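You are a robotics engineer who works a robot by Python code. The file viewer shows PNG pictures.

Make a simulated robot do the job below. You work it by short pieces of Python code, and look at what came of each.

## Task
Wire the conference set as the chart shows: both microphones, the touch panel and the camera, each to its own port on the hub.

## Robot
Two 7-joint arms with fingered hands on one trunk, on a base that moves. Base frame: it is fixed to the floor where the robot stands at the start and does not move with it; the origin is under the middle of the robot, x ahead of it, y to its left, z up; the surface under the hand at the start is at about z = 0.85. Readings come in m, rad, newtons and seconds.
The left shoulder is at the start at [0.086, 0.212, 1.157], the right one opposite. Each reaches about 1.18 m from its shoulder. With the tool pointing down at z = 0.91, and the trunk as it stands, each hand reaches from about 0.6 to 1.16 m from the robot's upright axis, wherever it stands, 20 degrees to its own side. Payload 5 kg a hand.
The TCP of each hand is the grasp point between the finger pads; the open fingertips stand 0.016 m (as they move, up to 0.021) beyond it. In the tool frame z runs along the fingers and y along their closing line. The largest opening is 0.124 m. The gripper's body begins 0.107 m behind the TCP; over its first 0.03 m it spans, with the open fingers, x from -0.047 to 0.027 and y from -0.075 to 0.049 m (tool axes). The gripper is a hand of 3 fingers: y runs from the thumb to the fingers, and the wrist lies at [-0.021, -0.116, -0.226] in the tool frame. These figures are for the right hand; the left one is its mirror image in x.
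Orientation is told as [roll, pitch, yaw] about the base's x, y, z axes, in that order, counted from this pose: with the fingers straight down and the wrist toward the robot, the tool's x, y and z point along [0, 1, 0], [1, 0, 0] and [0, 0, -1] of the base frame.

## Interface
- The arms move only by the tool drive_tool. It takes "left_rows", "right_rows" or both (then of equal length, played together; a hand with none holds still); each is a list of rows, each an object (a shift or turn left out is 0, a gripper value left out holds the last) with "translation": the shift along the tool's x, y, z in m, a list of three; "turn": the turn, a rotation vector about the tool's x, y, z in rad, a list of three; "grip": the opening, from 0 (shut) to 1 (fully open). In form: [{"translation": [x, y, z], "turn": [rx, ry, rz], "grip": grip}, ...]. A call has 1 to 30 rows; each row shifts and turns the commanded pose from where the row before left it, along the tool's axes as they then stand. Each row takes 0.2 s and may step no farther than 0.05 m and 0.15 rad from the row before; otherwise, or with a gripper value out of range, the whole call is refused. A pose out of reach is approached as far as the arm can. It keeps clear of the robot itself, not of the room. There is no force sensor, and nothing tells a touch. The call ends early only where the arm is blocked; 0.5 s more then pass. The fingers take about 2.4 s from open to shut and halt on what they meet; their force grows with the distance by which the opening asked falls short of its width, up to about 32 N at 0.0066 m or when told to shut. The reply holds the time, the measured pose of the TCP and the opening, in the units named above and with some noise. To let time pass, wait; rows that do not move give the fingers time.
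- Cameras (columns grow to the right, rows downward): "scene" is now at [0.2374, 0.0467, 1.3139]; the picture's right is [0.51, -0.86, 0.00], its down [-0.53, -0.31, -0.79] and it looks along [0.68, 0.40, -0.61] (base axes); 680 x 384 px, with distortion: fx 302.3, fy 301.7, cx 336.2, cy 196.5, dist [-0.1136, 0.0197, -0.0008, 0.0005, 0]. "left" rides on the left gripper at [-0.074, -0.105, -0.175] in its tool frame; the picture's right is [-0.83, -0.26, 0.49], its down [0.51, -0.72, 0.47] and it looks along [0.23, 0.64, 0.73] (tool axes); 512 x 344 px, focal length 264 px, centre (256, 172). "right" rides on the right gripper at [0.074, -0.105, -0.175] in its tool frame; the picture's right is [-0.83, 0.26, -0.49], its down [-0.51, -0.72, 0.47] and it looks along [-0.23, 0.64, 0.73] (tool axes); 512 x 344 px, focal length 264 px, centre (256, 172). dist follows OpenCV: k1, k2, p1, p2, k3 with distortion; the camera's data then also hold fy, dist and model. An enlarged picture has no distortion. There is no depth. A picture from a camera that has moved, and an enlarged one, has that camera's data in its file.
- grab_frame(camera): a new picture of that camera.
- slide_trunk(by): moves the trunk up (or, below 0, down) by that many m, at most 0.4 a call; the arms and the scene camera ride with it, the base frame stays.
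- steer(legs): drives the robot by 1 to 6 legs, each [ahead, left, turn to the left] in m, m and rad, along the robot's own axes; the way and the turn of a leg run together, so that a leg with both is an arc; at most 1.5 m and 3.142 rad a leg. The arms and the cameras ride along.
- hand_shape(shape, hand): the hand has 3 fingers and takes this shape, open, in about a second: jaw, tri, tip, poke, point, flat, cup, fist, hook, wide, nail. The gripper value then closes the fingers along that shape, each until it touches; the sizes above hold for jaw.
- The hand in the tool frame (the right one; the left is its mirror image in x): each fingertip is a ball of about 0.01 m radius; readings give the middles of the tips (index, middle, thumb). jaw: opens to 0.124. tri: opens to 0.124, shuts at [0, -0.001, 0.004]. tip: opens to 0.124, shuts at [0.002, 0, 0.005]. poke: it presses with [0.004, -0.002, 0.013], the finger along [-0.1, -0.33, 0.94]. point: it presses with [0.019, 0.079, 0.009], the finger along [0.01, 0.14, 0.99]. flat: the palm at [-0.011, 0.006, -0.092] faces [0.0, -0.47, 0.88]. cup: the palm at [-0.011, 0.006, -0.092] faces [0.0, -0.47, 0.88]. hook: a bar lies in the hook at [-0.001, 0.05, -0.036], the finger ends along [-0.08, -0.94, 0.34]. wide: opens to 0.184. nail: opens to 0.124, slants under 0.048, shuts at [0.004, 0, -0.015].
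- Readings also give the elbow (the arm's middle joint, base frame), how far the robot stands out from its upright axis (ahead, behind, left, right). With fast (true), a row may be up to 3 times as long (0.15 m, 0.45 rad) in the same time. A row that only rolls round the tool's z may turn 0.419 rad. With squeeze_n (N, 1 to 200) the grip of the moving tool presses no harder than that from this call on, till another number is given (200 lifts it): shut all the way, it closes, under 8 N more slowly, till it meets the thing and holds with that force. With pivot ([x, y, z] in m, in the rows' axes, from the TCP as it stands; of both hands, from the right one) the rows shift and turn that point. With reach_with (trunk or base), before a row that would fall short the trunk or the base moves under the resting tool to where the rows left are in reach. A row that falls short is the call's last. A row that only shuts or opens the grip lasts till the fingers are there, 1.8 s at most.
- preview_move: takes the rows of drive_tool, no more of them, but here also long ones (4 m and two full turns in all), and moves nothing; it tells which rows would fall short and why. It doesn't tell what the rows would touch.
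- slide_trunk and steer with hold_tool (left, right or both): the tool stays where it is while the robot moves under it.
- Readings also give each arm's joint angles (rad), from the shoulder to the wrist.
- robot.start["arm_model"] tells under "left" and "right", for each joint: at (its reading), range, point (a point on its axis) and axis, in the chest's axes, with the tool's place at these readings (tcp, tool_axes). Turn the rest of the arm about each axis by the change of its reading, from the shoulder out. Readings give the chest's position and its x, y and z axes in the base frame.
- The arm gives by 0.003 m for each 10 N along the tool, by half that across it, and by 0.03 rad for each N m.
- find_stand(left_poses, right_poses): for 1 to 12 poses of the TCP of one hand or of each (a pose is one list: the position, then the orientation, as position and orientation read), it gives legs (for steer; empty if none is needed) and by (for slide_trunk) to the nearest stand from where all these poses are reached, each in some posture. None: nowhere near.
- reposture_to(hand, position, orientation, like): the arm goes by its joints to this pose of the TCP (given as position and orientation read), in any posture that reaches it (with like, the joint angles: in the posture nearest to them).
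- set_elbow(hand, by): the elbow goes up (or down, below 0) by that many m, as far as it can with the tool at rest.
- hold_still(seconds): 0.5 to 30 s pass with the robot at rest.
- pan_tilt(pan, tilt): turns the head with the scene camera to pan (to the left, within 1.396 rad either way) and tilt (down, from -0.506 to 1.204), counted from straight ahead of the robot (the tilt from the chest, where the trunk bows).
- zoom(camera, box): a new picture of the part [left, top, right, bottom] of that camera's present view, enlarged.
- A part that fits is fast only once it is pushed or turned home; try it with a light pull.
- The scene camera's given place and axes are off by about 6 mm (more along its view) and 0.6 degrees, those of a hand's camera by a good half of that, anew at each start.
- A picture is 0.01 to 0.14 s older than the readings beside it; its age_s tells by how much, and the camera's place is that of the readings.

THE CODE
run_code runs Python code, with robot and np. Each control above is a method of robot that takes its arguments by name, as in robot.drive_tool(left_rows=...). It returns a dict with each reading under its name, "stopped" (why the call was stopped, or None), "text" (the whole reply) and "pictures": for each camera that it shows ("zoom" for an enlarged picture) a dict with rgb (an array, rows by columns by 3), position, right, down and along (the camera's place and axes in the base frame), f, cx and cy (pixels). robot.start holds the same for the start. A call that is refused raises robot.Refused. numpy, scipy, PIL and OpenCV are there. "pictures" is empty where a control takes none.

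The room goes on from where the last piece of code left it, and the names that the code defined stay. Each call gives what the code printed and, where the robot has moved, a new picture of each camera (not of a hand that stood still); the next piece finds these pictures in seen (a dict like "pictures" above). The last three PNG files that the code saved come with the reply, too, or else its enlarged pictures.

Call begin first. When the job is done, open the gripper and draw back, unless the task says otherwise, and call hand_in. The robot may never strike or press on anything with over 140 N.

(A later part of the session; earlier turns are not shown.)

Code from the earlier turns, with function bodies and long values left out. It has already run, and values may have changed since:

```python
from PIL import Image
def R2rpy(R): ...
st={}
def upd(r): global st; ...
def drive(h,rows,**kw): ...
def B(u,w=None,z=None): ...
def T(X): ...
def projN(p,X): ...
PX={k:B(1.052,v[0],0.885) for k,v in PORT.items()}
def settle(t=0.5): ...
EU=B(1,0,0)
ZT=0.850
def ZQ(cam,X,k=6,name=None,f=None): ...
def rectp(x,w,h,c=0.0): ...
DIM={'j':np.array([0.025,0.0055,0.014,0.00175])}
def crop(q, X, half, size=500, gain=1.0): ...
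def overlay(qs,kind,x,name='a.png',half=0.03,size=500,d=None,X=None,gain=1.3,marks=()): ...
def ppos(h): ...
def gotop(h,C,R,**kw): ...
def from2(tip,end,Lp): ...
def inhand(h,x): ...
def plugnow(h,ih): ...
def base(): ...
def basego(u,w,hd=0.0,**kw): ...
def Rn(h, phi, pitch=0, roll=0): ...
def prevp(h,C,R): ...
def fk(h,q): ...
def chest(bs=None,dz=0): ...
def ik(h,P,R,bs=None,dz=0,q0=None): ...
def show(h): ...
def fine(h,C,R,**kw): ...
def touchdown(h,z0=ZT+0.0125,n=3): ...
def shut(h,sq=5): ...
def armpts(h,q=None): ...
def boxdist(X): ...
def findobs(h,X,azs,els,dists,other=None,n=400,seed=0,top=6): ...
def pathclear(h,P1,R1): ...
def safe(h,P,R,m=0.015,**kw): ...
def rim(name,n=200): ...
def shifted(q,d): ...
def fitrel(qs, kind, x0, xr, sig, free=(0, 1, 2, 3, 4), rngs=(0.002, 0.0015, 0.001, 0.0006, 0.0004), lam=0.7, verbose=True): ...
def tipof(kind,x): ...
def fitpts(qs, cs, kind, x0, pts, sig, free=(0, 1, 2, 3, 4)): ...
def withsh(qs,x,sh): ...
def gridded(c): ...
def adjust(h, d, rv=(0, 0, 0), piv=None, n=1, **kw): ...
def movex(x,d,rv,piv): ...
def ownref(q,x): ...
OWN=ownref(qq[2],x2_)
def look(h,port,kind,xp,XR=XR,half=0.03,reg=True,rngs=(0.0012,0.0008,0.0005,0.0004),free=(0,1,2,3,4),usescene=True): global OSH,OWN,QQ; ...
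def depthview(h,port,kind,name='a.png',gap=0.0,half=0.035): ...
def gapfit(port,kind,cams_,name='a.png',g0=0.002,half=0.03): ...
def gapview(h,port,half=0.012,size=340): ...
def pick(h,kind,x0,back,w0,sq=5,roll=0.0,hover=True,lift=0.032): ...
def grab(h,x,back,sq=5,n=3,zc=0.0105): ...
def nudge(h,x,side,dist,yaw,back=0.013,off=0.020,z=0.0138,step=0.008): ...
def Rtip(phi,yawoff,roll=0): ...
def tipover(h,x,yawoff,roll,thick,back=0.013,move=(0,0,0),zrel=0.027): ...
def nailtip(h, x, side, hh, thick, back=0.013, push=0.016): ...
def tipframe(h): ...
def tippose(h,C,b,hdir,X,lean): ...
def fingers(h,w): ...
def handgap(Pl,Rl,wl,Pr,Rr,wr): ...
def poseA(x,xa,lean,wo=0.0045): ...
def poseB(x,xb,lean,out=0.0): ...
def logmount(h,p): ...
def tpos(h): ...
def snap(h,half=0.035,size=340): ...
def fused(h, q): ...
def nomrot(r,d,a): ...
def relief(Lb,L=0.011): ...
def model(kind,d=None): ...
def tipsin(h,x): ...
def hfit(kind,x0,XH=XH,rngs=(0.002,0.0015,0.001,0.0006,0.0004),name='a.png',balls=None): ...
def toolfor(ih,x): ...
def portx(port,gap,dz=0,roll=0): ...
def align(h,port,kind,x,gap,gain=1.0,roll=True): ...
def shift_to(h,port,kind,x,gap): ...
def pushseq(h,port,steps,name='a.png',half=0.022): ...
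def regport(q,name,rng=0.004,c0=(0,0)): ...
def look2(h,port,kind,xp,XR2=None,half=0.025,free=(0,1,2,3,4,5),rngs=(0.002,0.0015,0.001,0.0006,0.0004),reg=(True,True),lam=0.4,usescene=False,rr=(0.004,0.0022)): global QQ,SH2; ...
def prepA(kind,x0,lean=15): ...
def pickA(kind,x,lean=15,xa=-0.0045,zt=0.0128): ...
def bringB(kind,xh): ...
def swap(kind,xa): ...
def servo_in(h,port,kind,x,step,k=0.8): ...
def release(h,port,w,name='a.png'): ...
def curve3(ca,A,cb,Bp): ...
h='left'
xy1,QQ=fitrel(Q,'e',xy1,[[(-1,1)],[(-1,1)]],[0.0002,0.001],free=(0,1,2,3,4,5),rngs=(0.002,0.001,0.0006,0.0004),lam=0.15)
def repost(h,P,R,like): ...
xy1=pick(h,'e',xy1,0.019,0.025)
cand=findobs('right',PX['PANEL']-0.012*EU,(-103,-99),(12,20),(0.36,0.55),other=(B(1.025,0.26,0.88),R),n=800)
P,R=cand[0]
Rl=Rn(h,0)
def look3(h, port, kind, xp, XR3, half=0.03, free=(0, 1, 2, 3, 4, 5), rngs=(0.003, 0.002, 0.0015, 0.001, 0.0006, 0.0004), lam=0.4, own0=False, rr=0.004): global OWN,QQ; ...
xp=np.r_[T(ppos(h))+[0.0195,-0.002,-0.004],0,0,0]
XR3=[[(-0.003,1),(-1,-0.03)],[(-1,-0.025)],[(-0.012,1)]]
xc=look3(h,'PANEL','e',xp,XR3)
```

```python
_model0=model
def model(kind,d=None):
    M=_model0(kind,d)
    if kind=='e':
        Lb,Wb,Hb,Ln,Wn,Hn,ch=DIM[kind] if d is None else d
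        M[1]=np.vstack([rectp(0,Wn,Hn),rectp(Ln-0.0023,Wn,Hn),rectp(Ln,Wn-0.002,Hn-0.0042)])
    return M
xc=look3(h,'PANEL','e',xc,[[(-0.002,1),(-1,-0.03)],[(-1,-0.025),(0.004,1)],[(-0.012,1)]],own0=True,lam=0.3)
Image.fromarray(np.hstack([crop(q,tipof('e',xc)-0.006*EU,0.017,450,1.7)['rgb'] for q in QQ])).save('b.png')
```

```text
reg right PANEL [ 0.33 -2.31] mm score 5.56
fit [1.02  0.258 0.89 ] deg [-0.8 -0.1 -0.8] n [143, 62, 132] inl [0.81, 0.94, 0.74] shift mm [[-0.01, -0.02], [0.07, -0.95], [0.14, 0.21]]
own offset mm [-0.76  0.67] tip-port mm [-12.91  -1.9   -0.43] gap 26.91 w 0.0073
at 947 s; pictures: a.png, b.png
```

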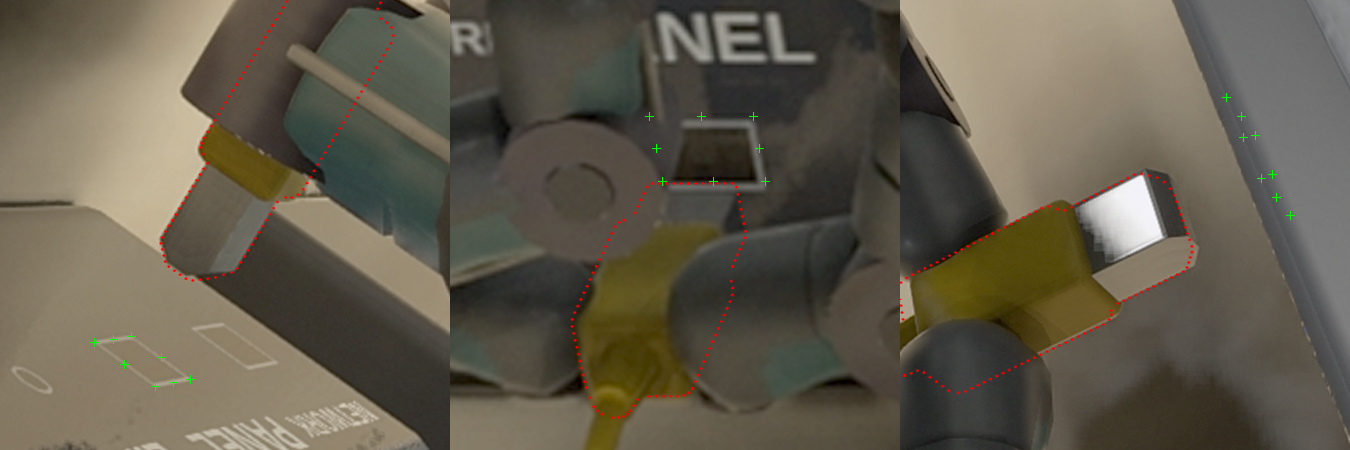

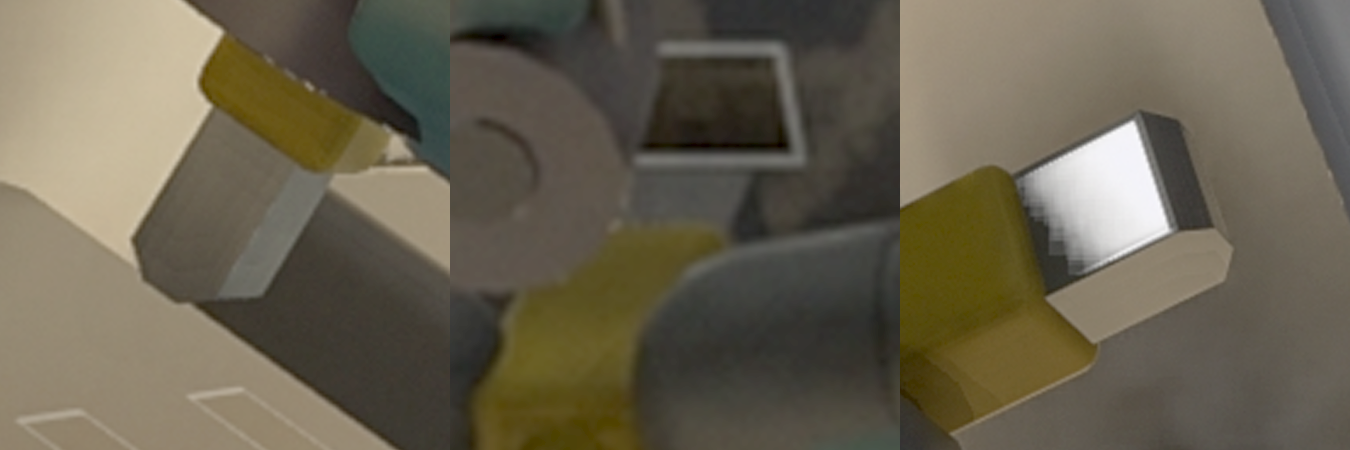

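```python
def model(kind,d=None):
    M=_model0(kind,d)
    if kind=='e':
        Lb,Wb,Hb,Ln,Wn,Hn,ch=DIM[kind] if d is None else d
        M[1]=np.vstack([rectp(0,Wn,Hn),rectp(Ln-0.0023,Wn,Hn),rectp(Ln,Wn-0.0003,Hn-0.0042)])
    return M
XE=[[(-0.002,1),(-1,-0.03)],[(-1,-0.025)],[(-0.012,0.008)]]
xc=look3(h,'PANEL','e',align(h,'PANEL','e',xc,0.003),XE,own0=True,lam=0.3,rngs=(0.0015,0.001,0.0006,0.0004))
Image.fromarray(np.hstack([gridded(crop(q,tipof('e',xc)-0.006*EU,0.017,450,1.7)) for q in QQ])).save('b.png')
```

```text
reg right PANEL [ 0.38 -2.36] mm score 3.28
fit [1.0297 0.261  0.8891] deg [ 0.3  1.1 -0.8] n [128, 22, 95] inl [0.92, 0.73, 0.74] shift mm [[0.01, -0.0], [0.2, -0.06], [0.99, -0.19]]
own offset mm [1.65 0.58] tip-port mm [-3.21  1.4  -1.61] gap 17.21 w 0.0073
at 949 s; pictures: scene, left, a.png, b.png
```

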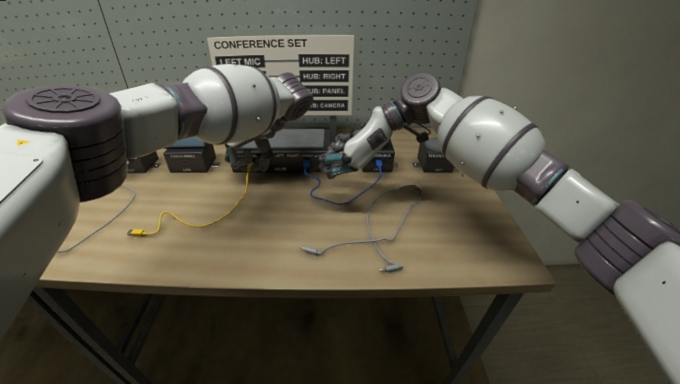

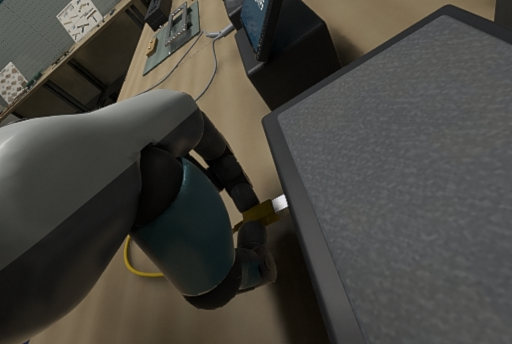

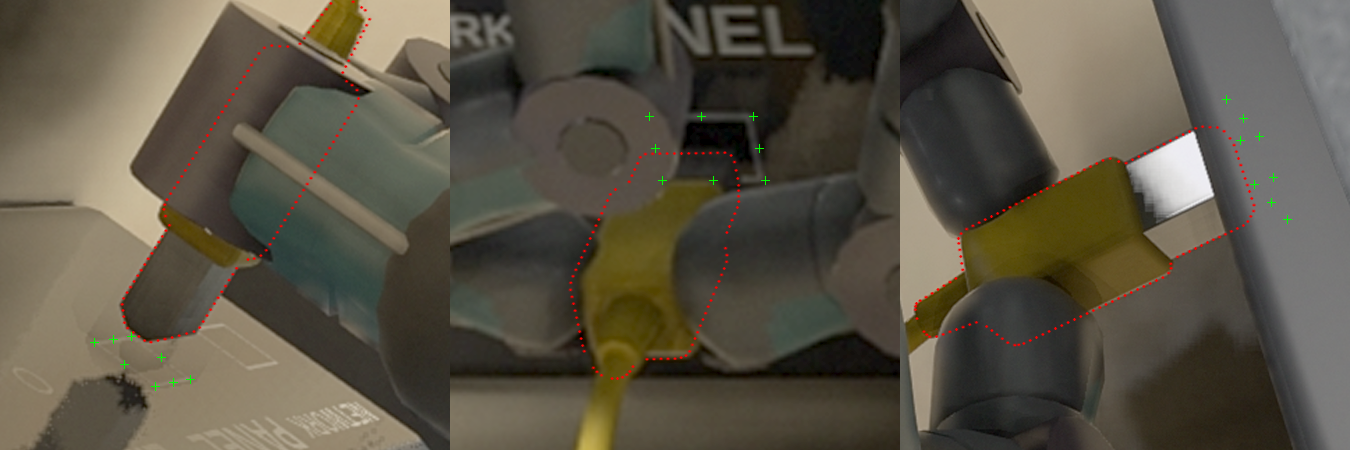

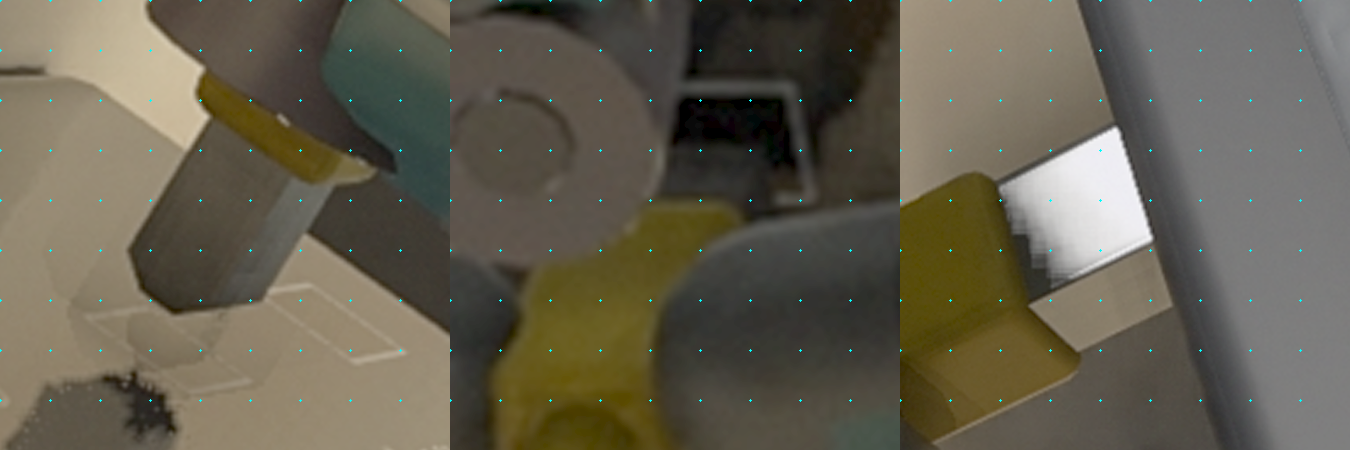

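```python
xc=look3(h,'PANEL','e',shift_to(h,'PANEL','e',xc,0.003),XE,own0=True,lam=0.3,rngs=(0.0015,0.001,0.0006,0.0004))
overlay(QQ,'e',xc,'b.png',half=0.017,size=450,X=tipof('e',xc)-0.006*EU,gain=1.8,marks=list(rim('PANEL',8)))
```

```text
reg right PANEL [ 0.22 -2.26] mm score 3.02
fit [1.0305 0.2596 0.8912] deg [ 0.1  0.2 -1.6] n [132, 24, 80] inl [0.92, 0.96, 0.86] shift mm [[0.0, 0.01], [0.12, 0.09], [-0.14, 0.42]]
own offset mm [ 1.14 -0.62] tip-port mm [-2.42 -0.08  0.72] gap 16.42 w 0.0073
at 951 s; pictures: scene, a.png, b.png
```

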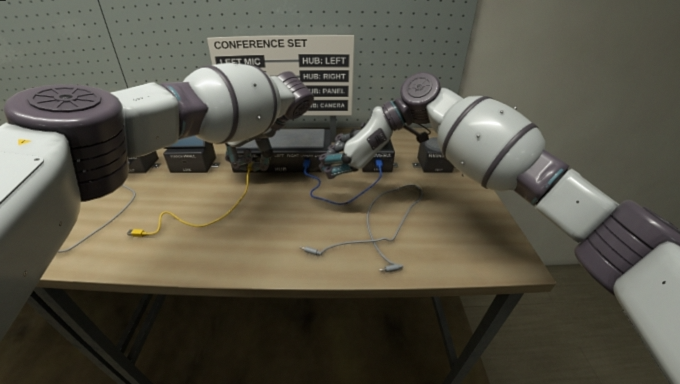

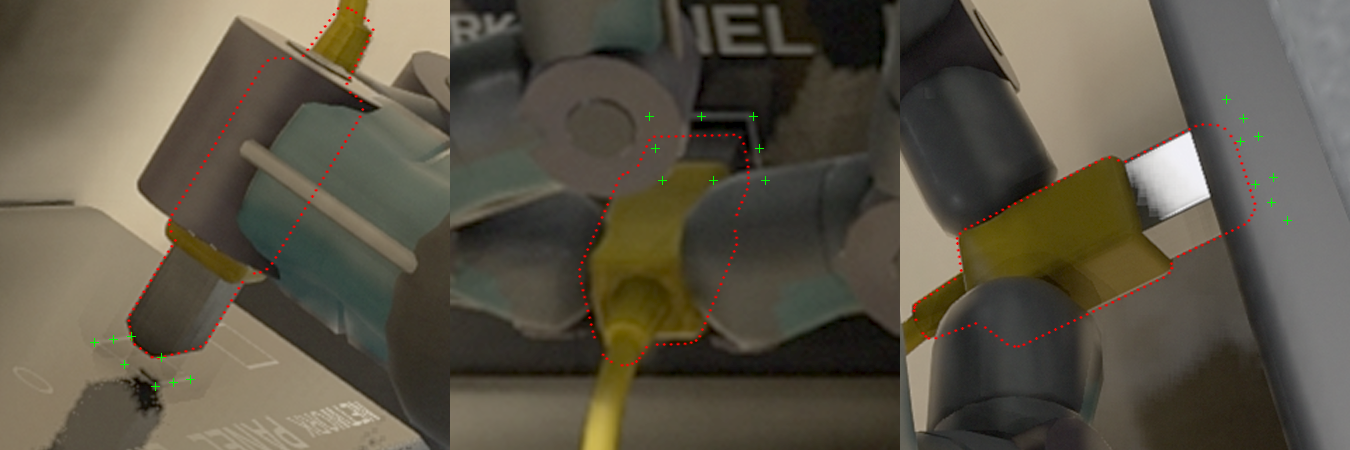

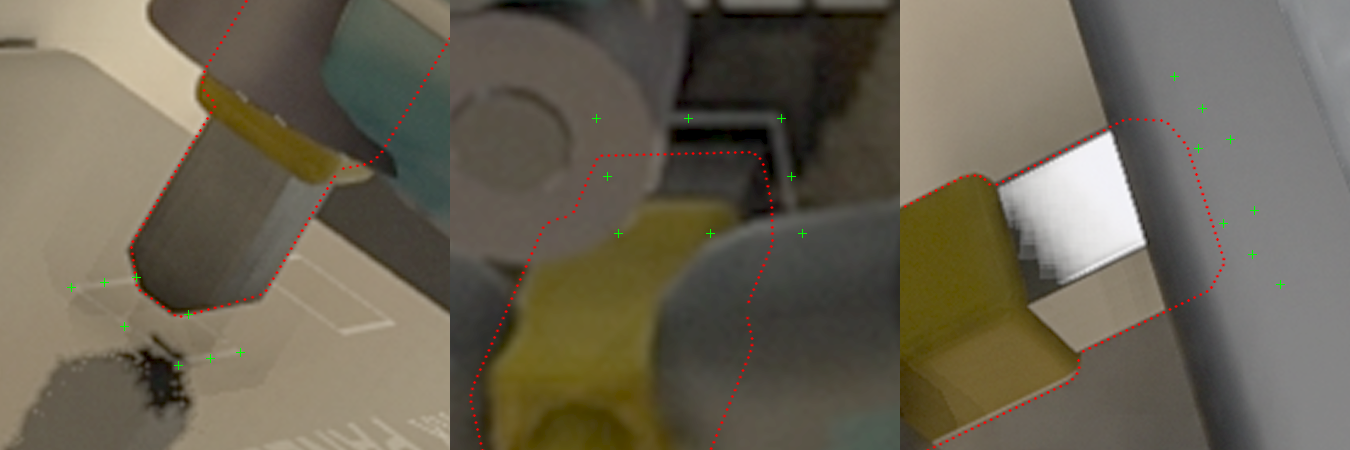

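```python
import inspect
h='left'
xc=look3(h,'PANEL','e',xc,XE,own0=True); print(xc.round(4))
xc=shift_to(h,'PANEL','e',xc,0.002)
xc=look3(h,'PANEL','e',xc,XE,own0=True); print(xc.round(4))
```

```text
reg right PANEL [ 0.22 -2.26] mm score 2.85
fit [1.0305 0.2598 0.8912] deg [ 0.4  0.4 -1.1] n [141, 23, 82] inl [0.88, 0.96, 0.84] shift mm [[0.0, 0.01], [0.19, 0.13], [-0.01, 0.15]]
own offset mm [ 1.13 -0.47] tip-port mm [-2.37  0.16  0.67] gap 16.37 w 0.0073
[ 1.0305  0.2598  0.8912  0.0067  0.0068 -0.019 ]
reg right PANEL [ 0.17 -2.21] mm score 3.07
fit [1.0305 0.2585 0.8911] deg [-0.2  0.1 -1.3] n [132, 22, 96] inl [0.9, 0.91, 0.74] shift mm [[0.01, 0.0], [0.31, 0.06], [0.3, -0.78]]
own offset mm [2.36 1.25] tip-port mm [-2.36 -1.28  0.7 ] gap 16.36 w 0.0073
[ 1.0305  0.2585  0.8911 -0.0031  0.0021 -0.0225]
at 952 s; pictures: scene, a.png
```

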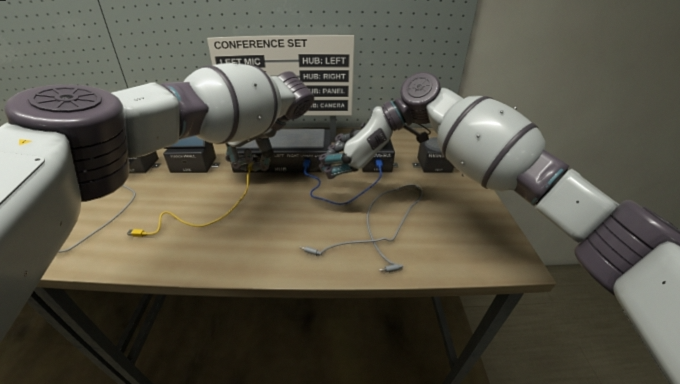

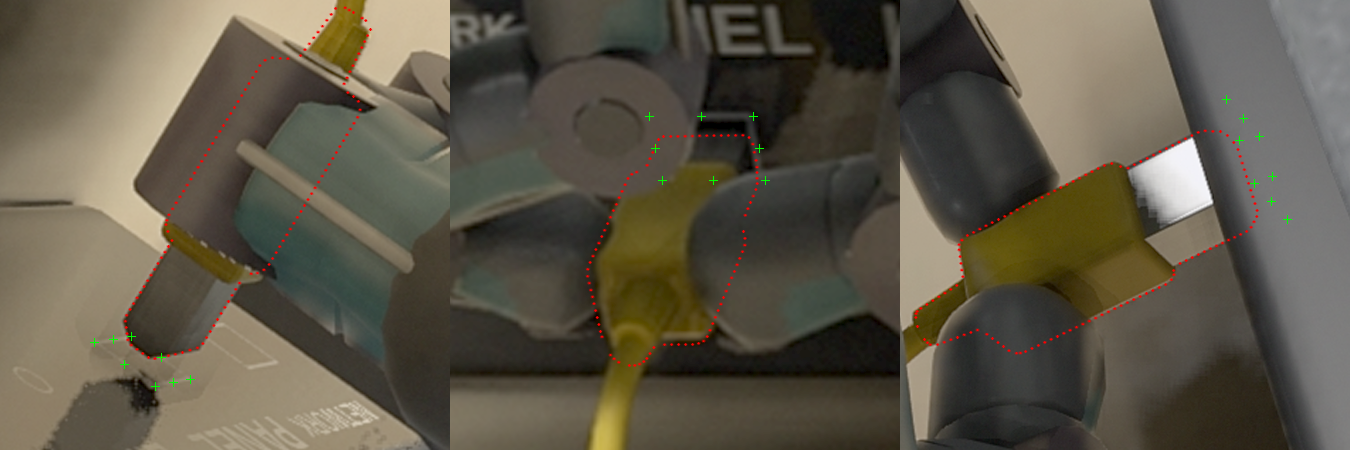

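```python
settle(); print(T(ppos(h)))
for i in range(2):
    xc=look3(h,'PANEL','e',xc,XE,own0=True); print(xc.round(4))
X=PX['PANEL']-0.012*EU
Image.fromarray(np.hstack([crop(ZQ('right',X),X,0.018,450,1.6)['rgb'],crop(ZQ('scene',X),X,0.02,450,1.8)['rgb'],crop(ZQ(h,X,4),X,0.025,450,1.6)['rgb']])).save('b.png')
```

```text
[1.0108 0.2584 0.8941]
reg right PANEL [ 0.22 -2.26] mm score 3.1
fit [1.0304 0.2582 0.8913] deg [-0.4  0.  -1.3] n [132, 22, 95] inl [0.92, 0.91, 0.74] shift mm [[0.0, 0.0], [0.23, -0.01], [0.11, -0.27]]
own offset mm [2.47 0.98] tip-port mm [-2.48 -1.66  0.83] gap 16.48 w 0.0073
[ 1.0304  0.2582  0.8913 -0.0075  0.0006 -0.0224]
reg right PANEL [ 0.22 -2.26] mm score 2.95
fit [1.0304 0.2581 0.8913] deg [-0.5  0.  -1.3] n [132, 23, 95] inl [0.89, 0.96, 0.74] shift mm [[0.0, 0.0], [0.2, -0.03], [0.03, -0.04]]
own offset mm [2.5  0.93] tip-port mm [-2.51 -1.72  0.85] gap 16.51 w 0.0073
[ 1.0304  0.2581  0.8913 -0.0084  0.0007 -0.0228]
at 952 s; pictures: scene, a.png, b.png
```

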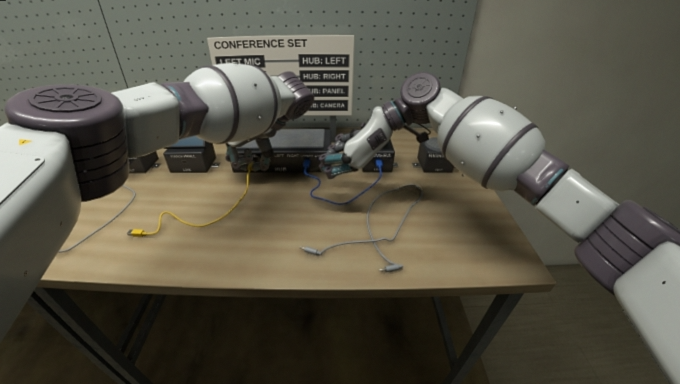

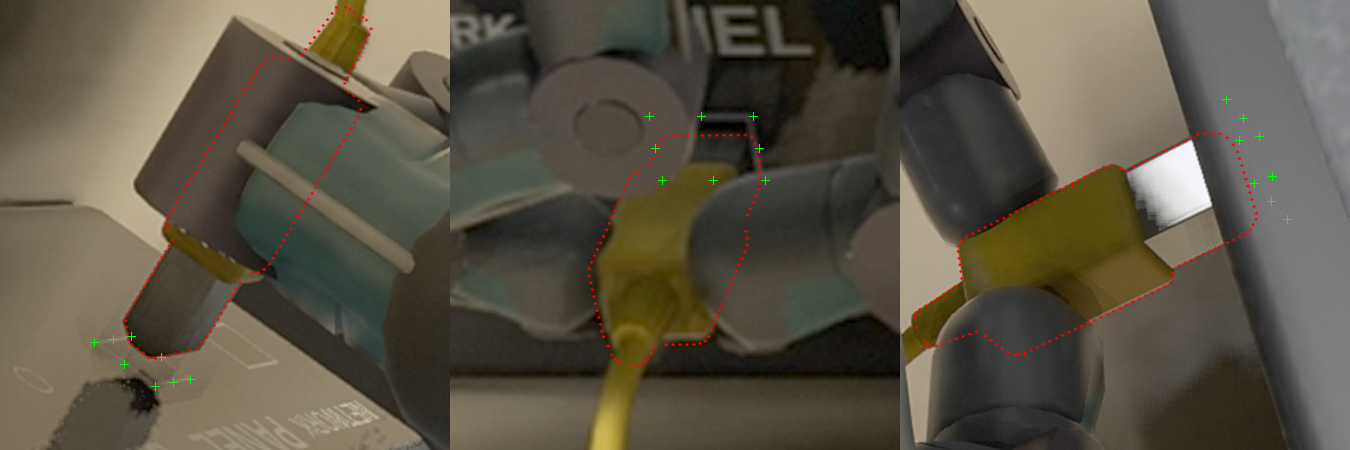

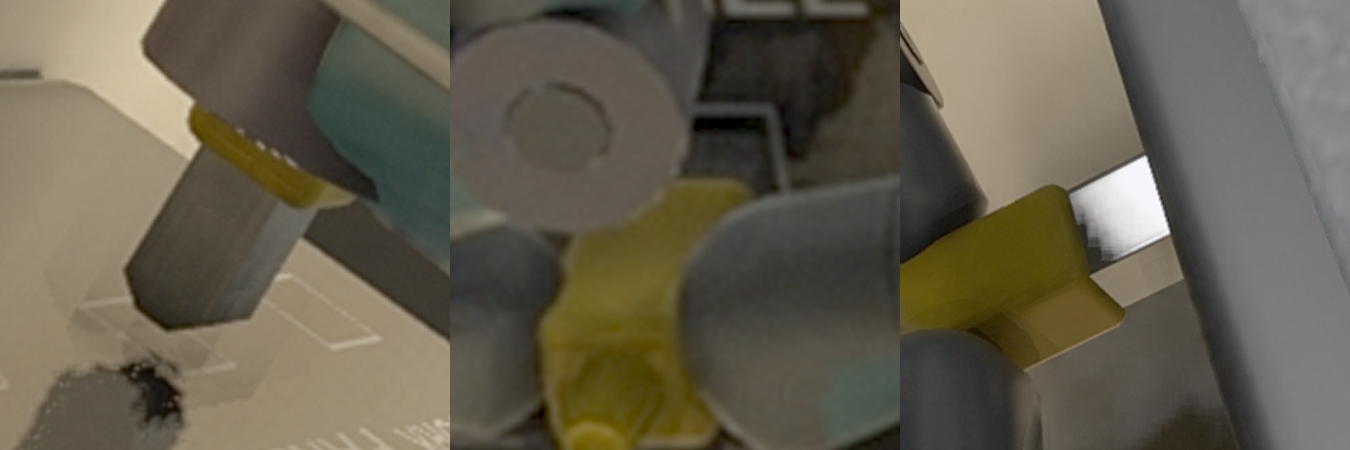

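```python
x0=xc.copy(); x0[1]=0.2592
xc=look3(h,'PANEL','e',x0,XE,own0=False); print(xc.round(4))
X=PX['PANEL']-0.003*EU
qs=[ZQ('scene',X,6) for i in range(6)]
q=dict(qs[0]); q['rgb']=np.mean([a['rgb'].astype(float) for a in qs],0).astype(np.uint8)
c=crop(q,X,0.014,700,3.0)['rgb']
overlay([q],'e',xc,'c.png',half=0.014,size=700,X=X,gain=3.0,marks=list(rim('PANEL',8)))
Image.fromarray(np.hstack([c,np.array(Image.open('c.png'))[:,:,:3]])).save('b.png')
```

```text
reg right PANEL [ 0.22 -2.26] mm score 3.06
fit [1.0303 0.2576 0.8914] deg [-0.6 -0.  -1.4] n [130, 23, 95] inl [0.94, 1.0, 0.66] shift mm [[0.01, -0.0], [0.16, -0.01], [2.31, 0.61]]
own offset mm [2.33 0.62] tip-port mm [-2.59 -2.24  0.97] gap 16.59 w 0.0073
[ 1.0303  0.2576  0.8914 -0.0113 -0.0008 -0.0251]
at 952 s; pictures: a.png, c.png, b.png
```

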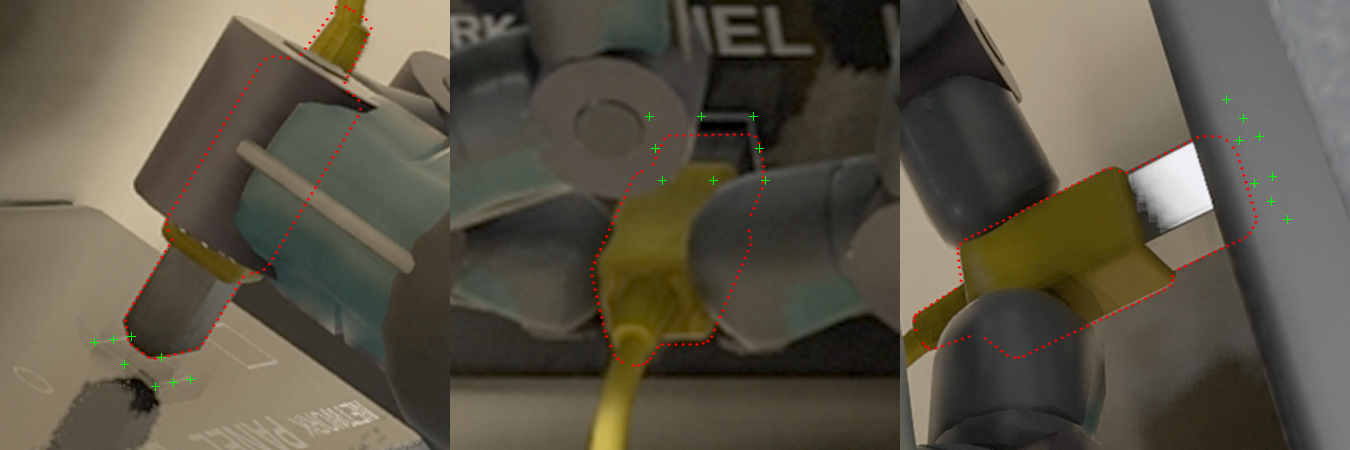

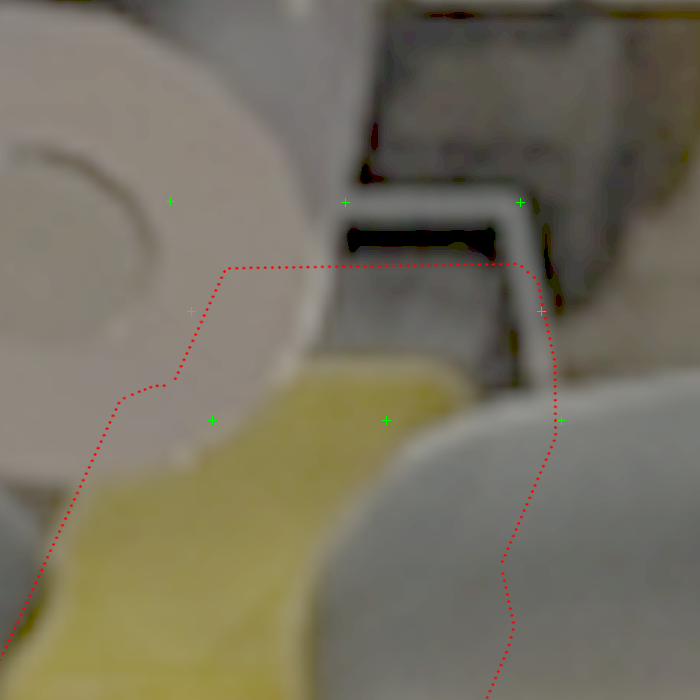

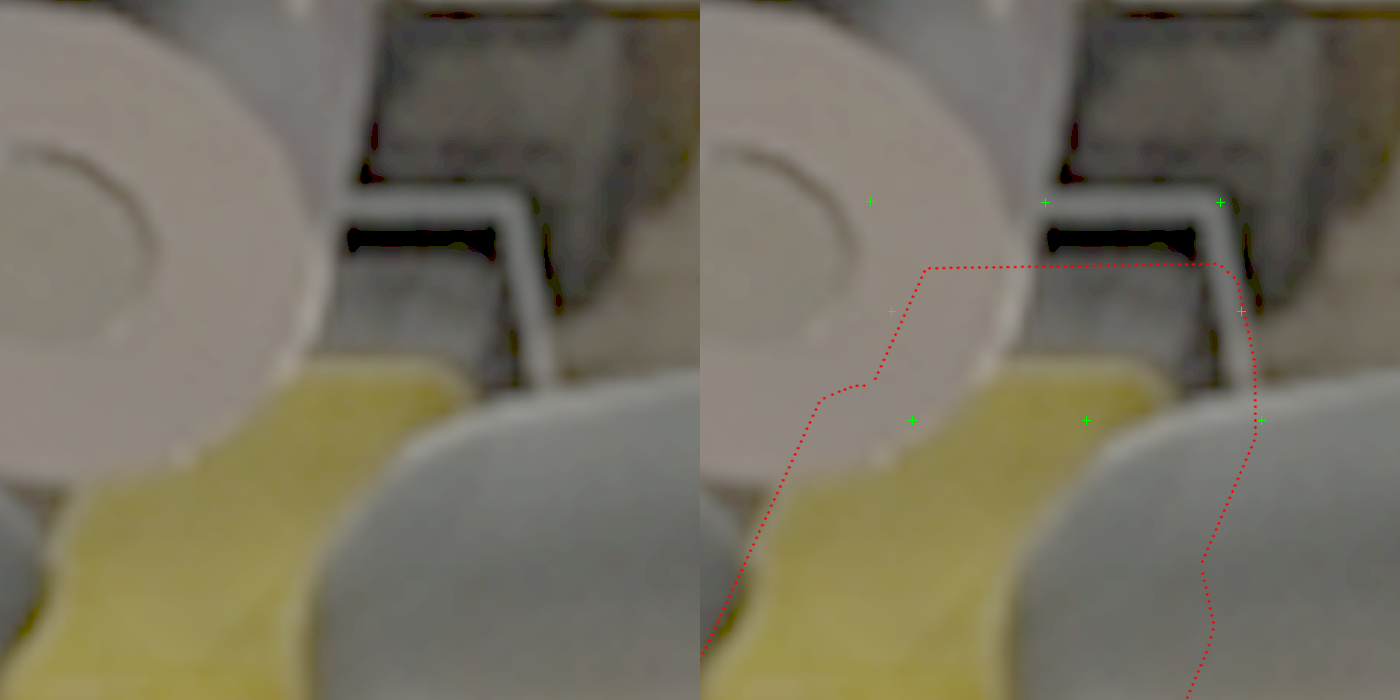

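```python
sh=regport(q,'PANEL',0.001); q2=shifted(q,sh); ims=[]
for dw in (-0.0012,-0.0004,0.0004):
    xx=np.array([1.0304,T(PX['PANEL'])[1]+dw,0.8912,0,0,-0.022])
    overlay([q2],'e',xx,'c.png',half=0.022,size=560,X=PX['PANEL']-0.02*EU,gain=2.5,marks=list(rim('PANEL',8))); ims.append(np.array(Image.open('c.png'))[:,:,:3])
Image.fromarray(np.hstack(ims)).save('c.png'); print(T(PX['PANEL']))
```

```text
reg scene PANEL [-0.22  0.17] mm score 2.65
[1.0469 0.2597 0.8904]
at 952 s; pictures: c.png
```

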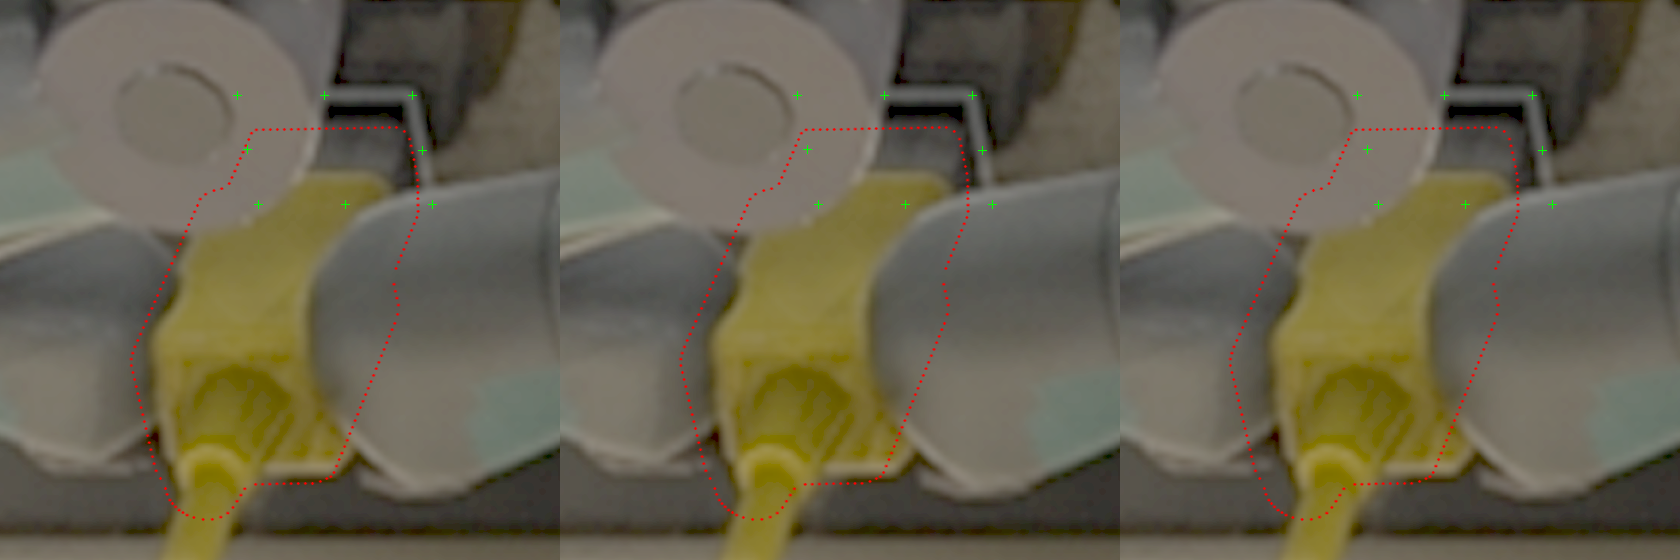

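```python
def savg(X,n=5):
    qs=[ZQ('scene',X,6) for i in range(n)]
    q=dict(qs[0]); q['rgb']=np.mean([a['rgb'].astype(float) for a in qs],0).astype(np.uint8); return q
def chk(h,port,kind,xx,name='c.png',half=0.022,size=560):
    o='left' if h=='right' else 'right'; X=PX[port]-0.015*EU
    q=savg(X); q=shifted(q,regport(q,port,0.001)); qo=fused(o,ZQ(o,X,6)); qo=shifted(qo,regport(qo,port,0.004))
    overlay([qo,q],kind,xx,name,half=half,size=size,X=X,gain=2.0,marks=list(rim(port,8)))
adjust(h,[0,0.0012,-0.001],n=2); settle(); print(T(ppos(h)))
chk(h,'PANEL','e',np.array([1.0304,0.2597,0.8904,0,0,0]))
```

```text
[1.0091 0.2609 0.8948]
reg scene PANEL [-0.32 -0.12] mm score 3.02
reg right PANEL [ 0.27 -2.31] mm score 3.77
at 954 s; pictures: scene, c.png
```

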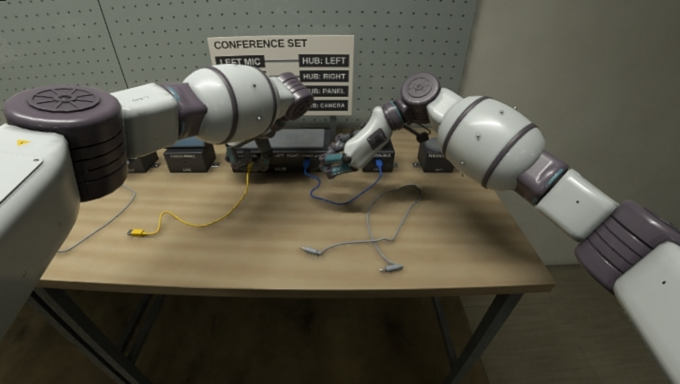

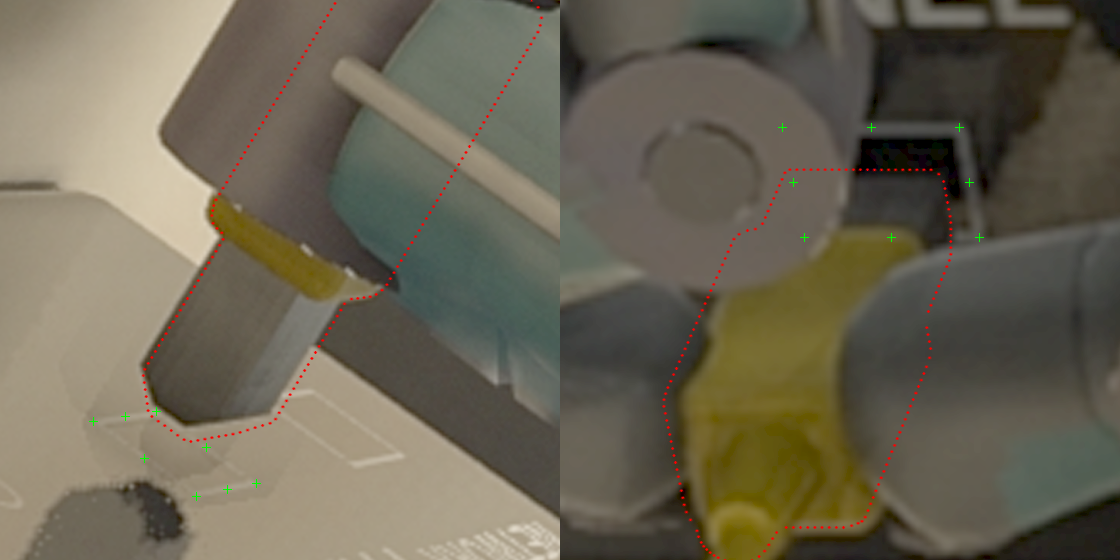

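```python
drive(h,[{'grip':0.0}],squeeze_n=15)
pushseq(h,'PANEL',[0,0.003,0.003,0.003])
chk(h,'PANEL','e',np.array([1.0384,0.2597,0.8904,0,0,0]))
```

```text
0 [1.0091 0.2608 0.8947] 0.0072 [-0.0059, 0.012, -0.0141] [-0.0027, -0.0177, -0.016]
0.003 [1.0125 0.2624 0.8945] 0.0072 [-0.0059, 0.012, -0.0141] [-0.0027, -0.0177, -0.016]
0.003 [1.015  0.2621 0.8933] 0.0072 [-0.0059, 0.012, -0.0141] [-0.0027, -0.0177, -0.016]
0.003 [1.0176 0.2615 0.8951] 0.0071 [-0.0059, 0.012, -0.0141] [-0.0027, -0.0177, -0.016]
reg scene PANEL [-0.02  0.17] mm score 1.36
reg right PANEL [ 0.27 -2.95] mm score 2.0
at 959 s; pictures: scene, left, a.png, c.png
```

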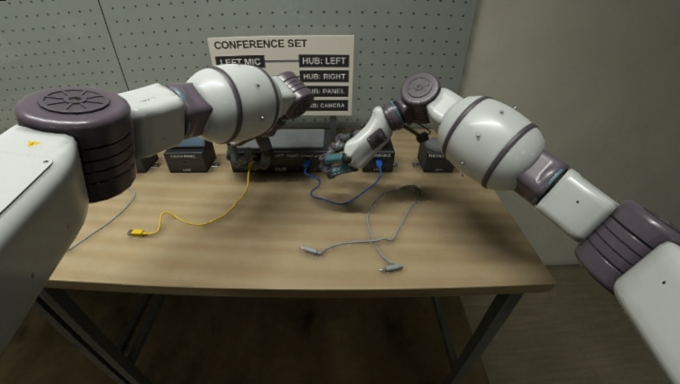

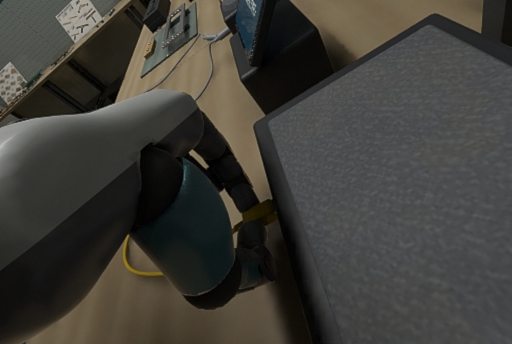

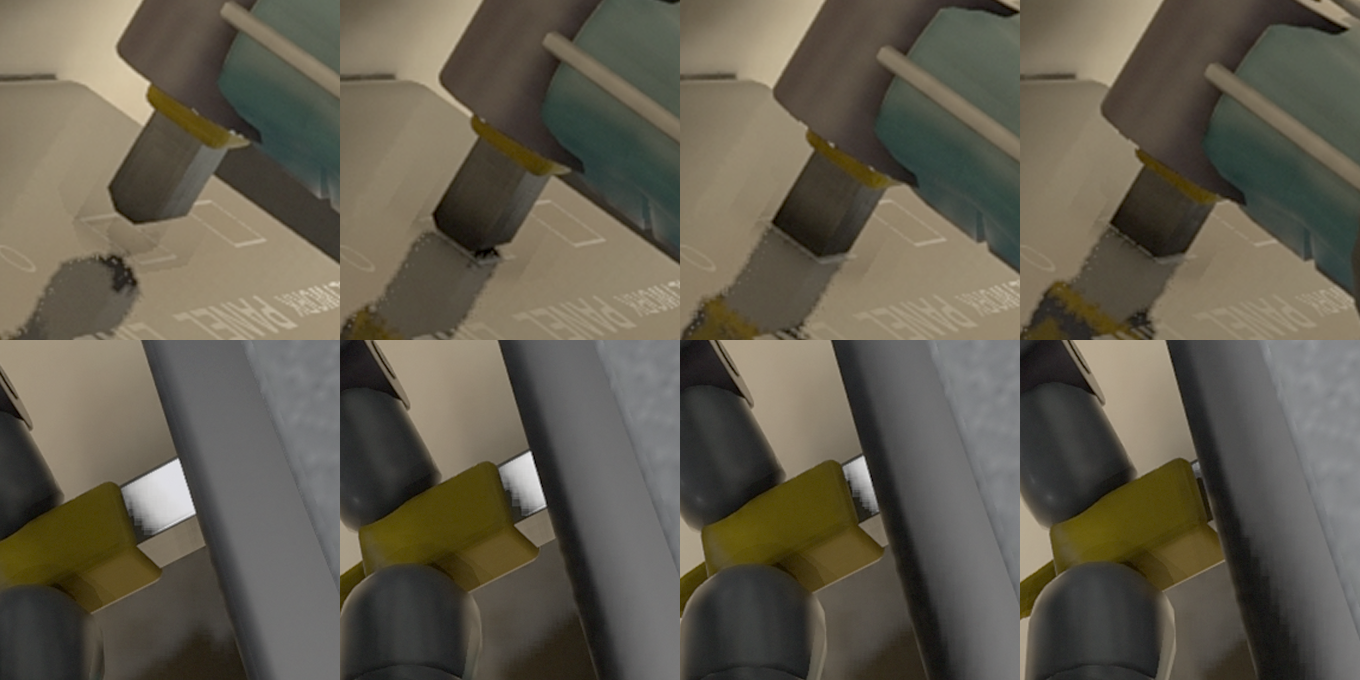

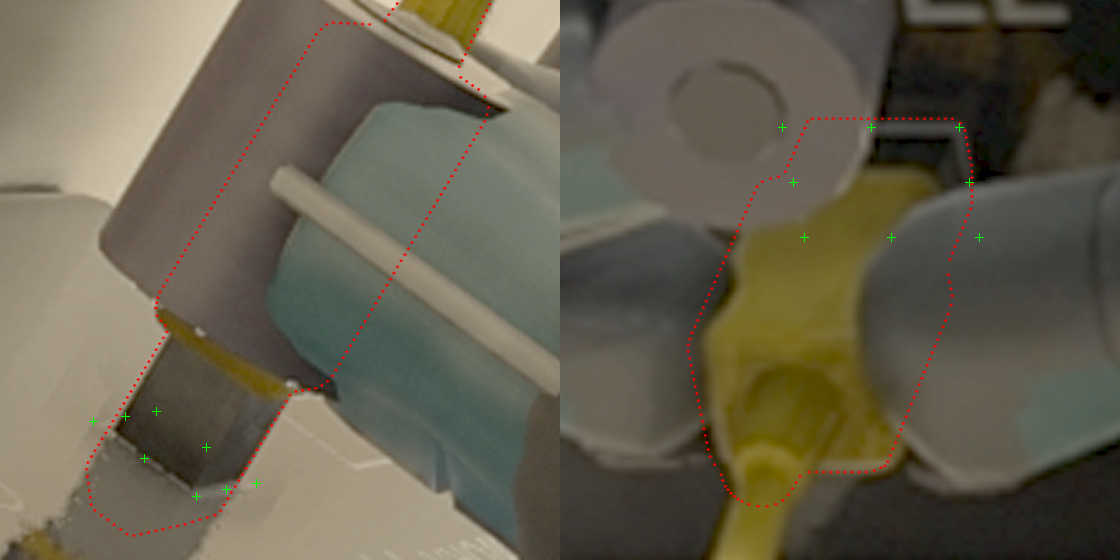

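```python
drive(h,[{'grip':0.0}],squeeze_n=20)
pushseq(h,'PANEL',[0,0.003,0.003,0.003])
```

```text
0 [1.0178 0.2609 0.8936] 0.0068 [-0.0059, 0.012, -0.0141] [-0.0027, -0.0177, -0.016]
0.003 [1.0212 0.2613 0.8949] 0.0067 [-0.0059, 0.012, -0.0141] [-0.0015, -0.0165, -0.0163]
0.003 [1.0223 0.2607 0.895 ] 0.0066 [-0.0059, 0.012, -0.0141] [-0.0017, -0.016, -0.0169]
0.003 [1.0259 0.2615 0.8955] 0.0066 [-0.0059, 0.012, -0.0141] [-0.0017, -0.016, -0.0169]
at 964 s; pictures: scene, left, a.png
```

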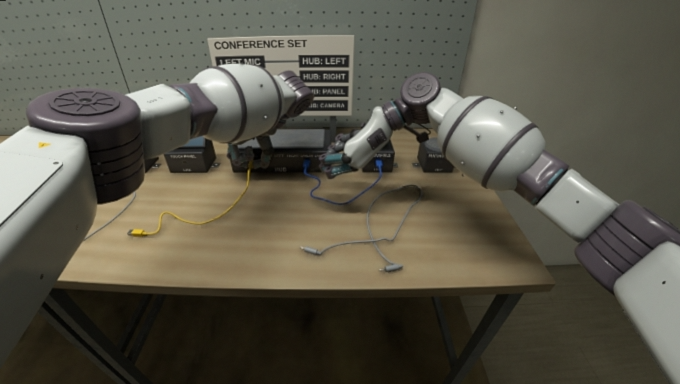

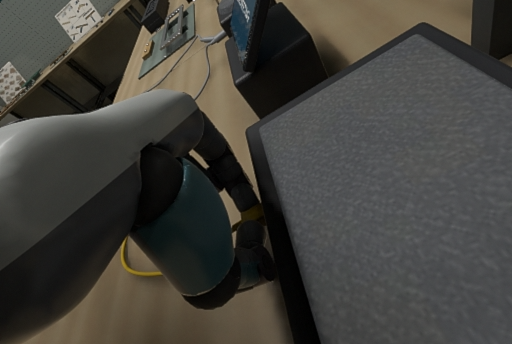

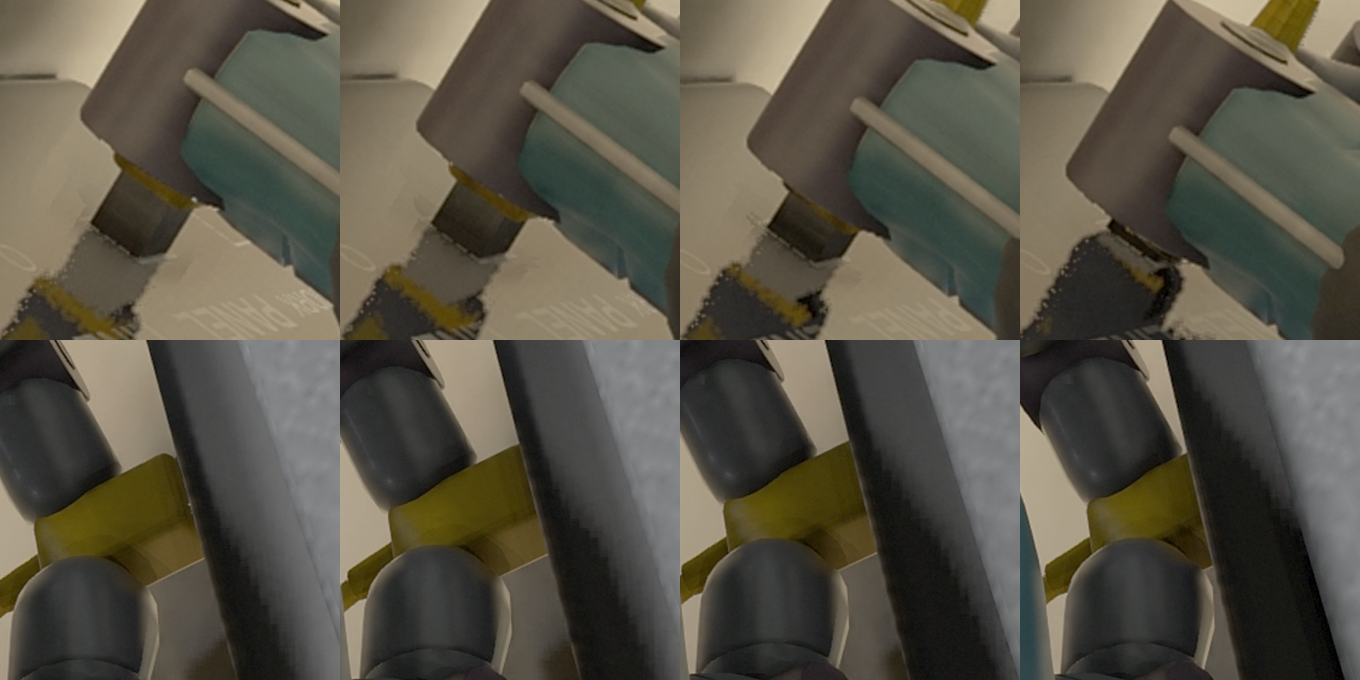

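```python
pushseq(h,'PANEL',[0.002,0.002,0.002])
```

```text
0.002 [1.028  0.2607 0.8942] 0.0066 [-0.0059, 0.012, -0.0141] [-0.0017, -0.016, -0.0169]
0.002 [1.0285 0.2607 0.8945] 0.0066 [-0.0059, 0.012, -0.0141] [-0.0017, -0.016, -0.0169]
0.002 [1.03   0.2609 0.8952] 0.006 [-0.0059, 0.012, -0.0141] [-0.0008, -0.0159, -0.0169]
at 968 s; pictures: scene, left, a.png
```

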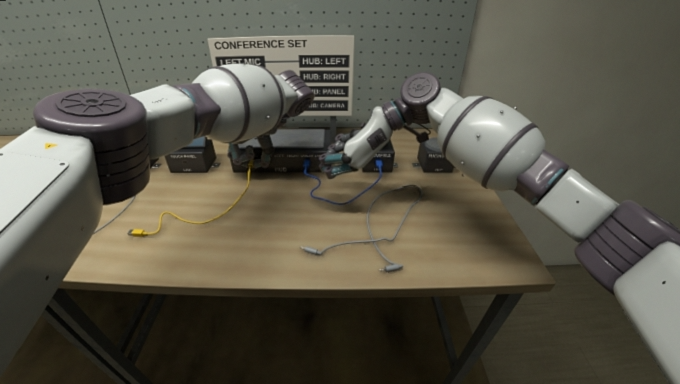

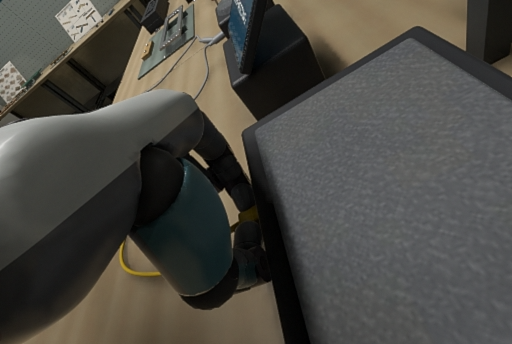

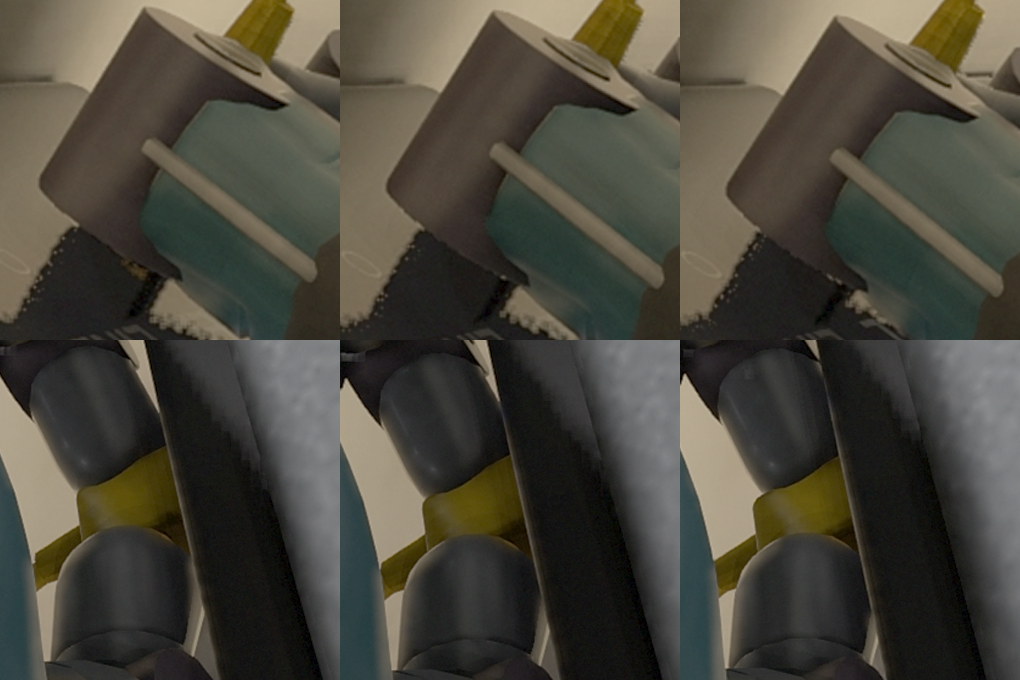

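```python
pushseq(h,'PANEL',[-0.003,-0.002],name='b.png')
release(h,'PANEL',0.025)
chk(h,'PANEL','e',np.array([1.0469,0.2597,0.8904,0,0,0]))
```

```text
-0.003 [1.0286 0.2615 0.895 ] 0.006 [-0.0079, 0.0118, -0.0139] [-0.0018, -0.0155, -0.0167]
-0.002 [1.0281 0.2615 0.8948] 0.006 [-0.0079, 0.0118, -0.0139] [-0.0018, -0.0155, -0.0167]
reg scene PANEL [-0.42  0.07] mm score 1.43
reg right PANEL [-2.95 -2.9 ] mm score 1.22
at 975 s; pictures: scene, left, b.png, a.png, c.png
```

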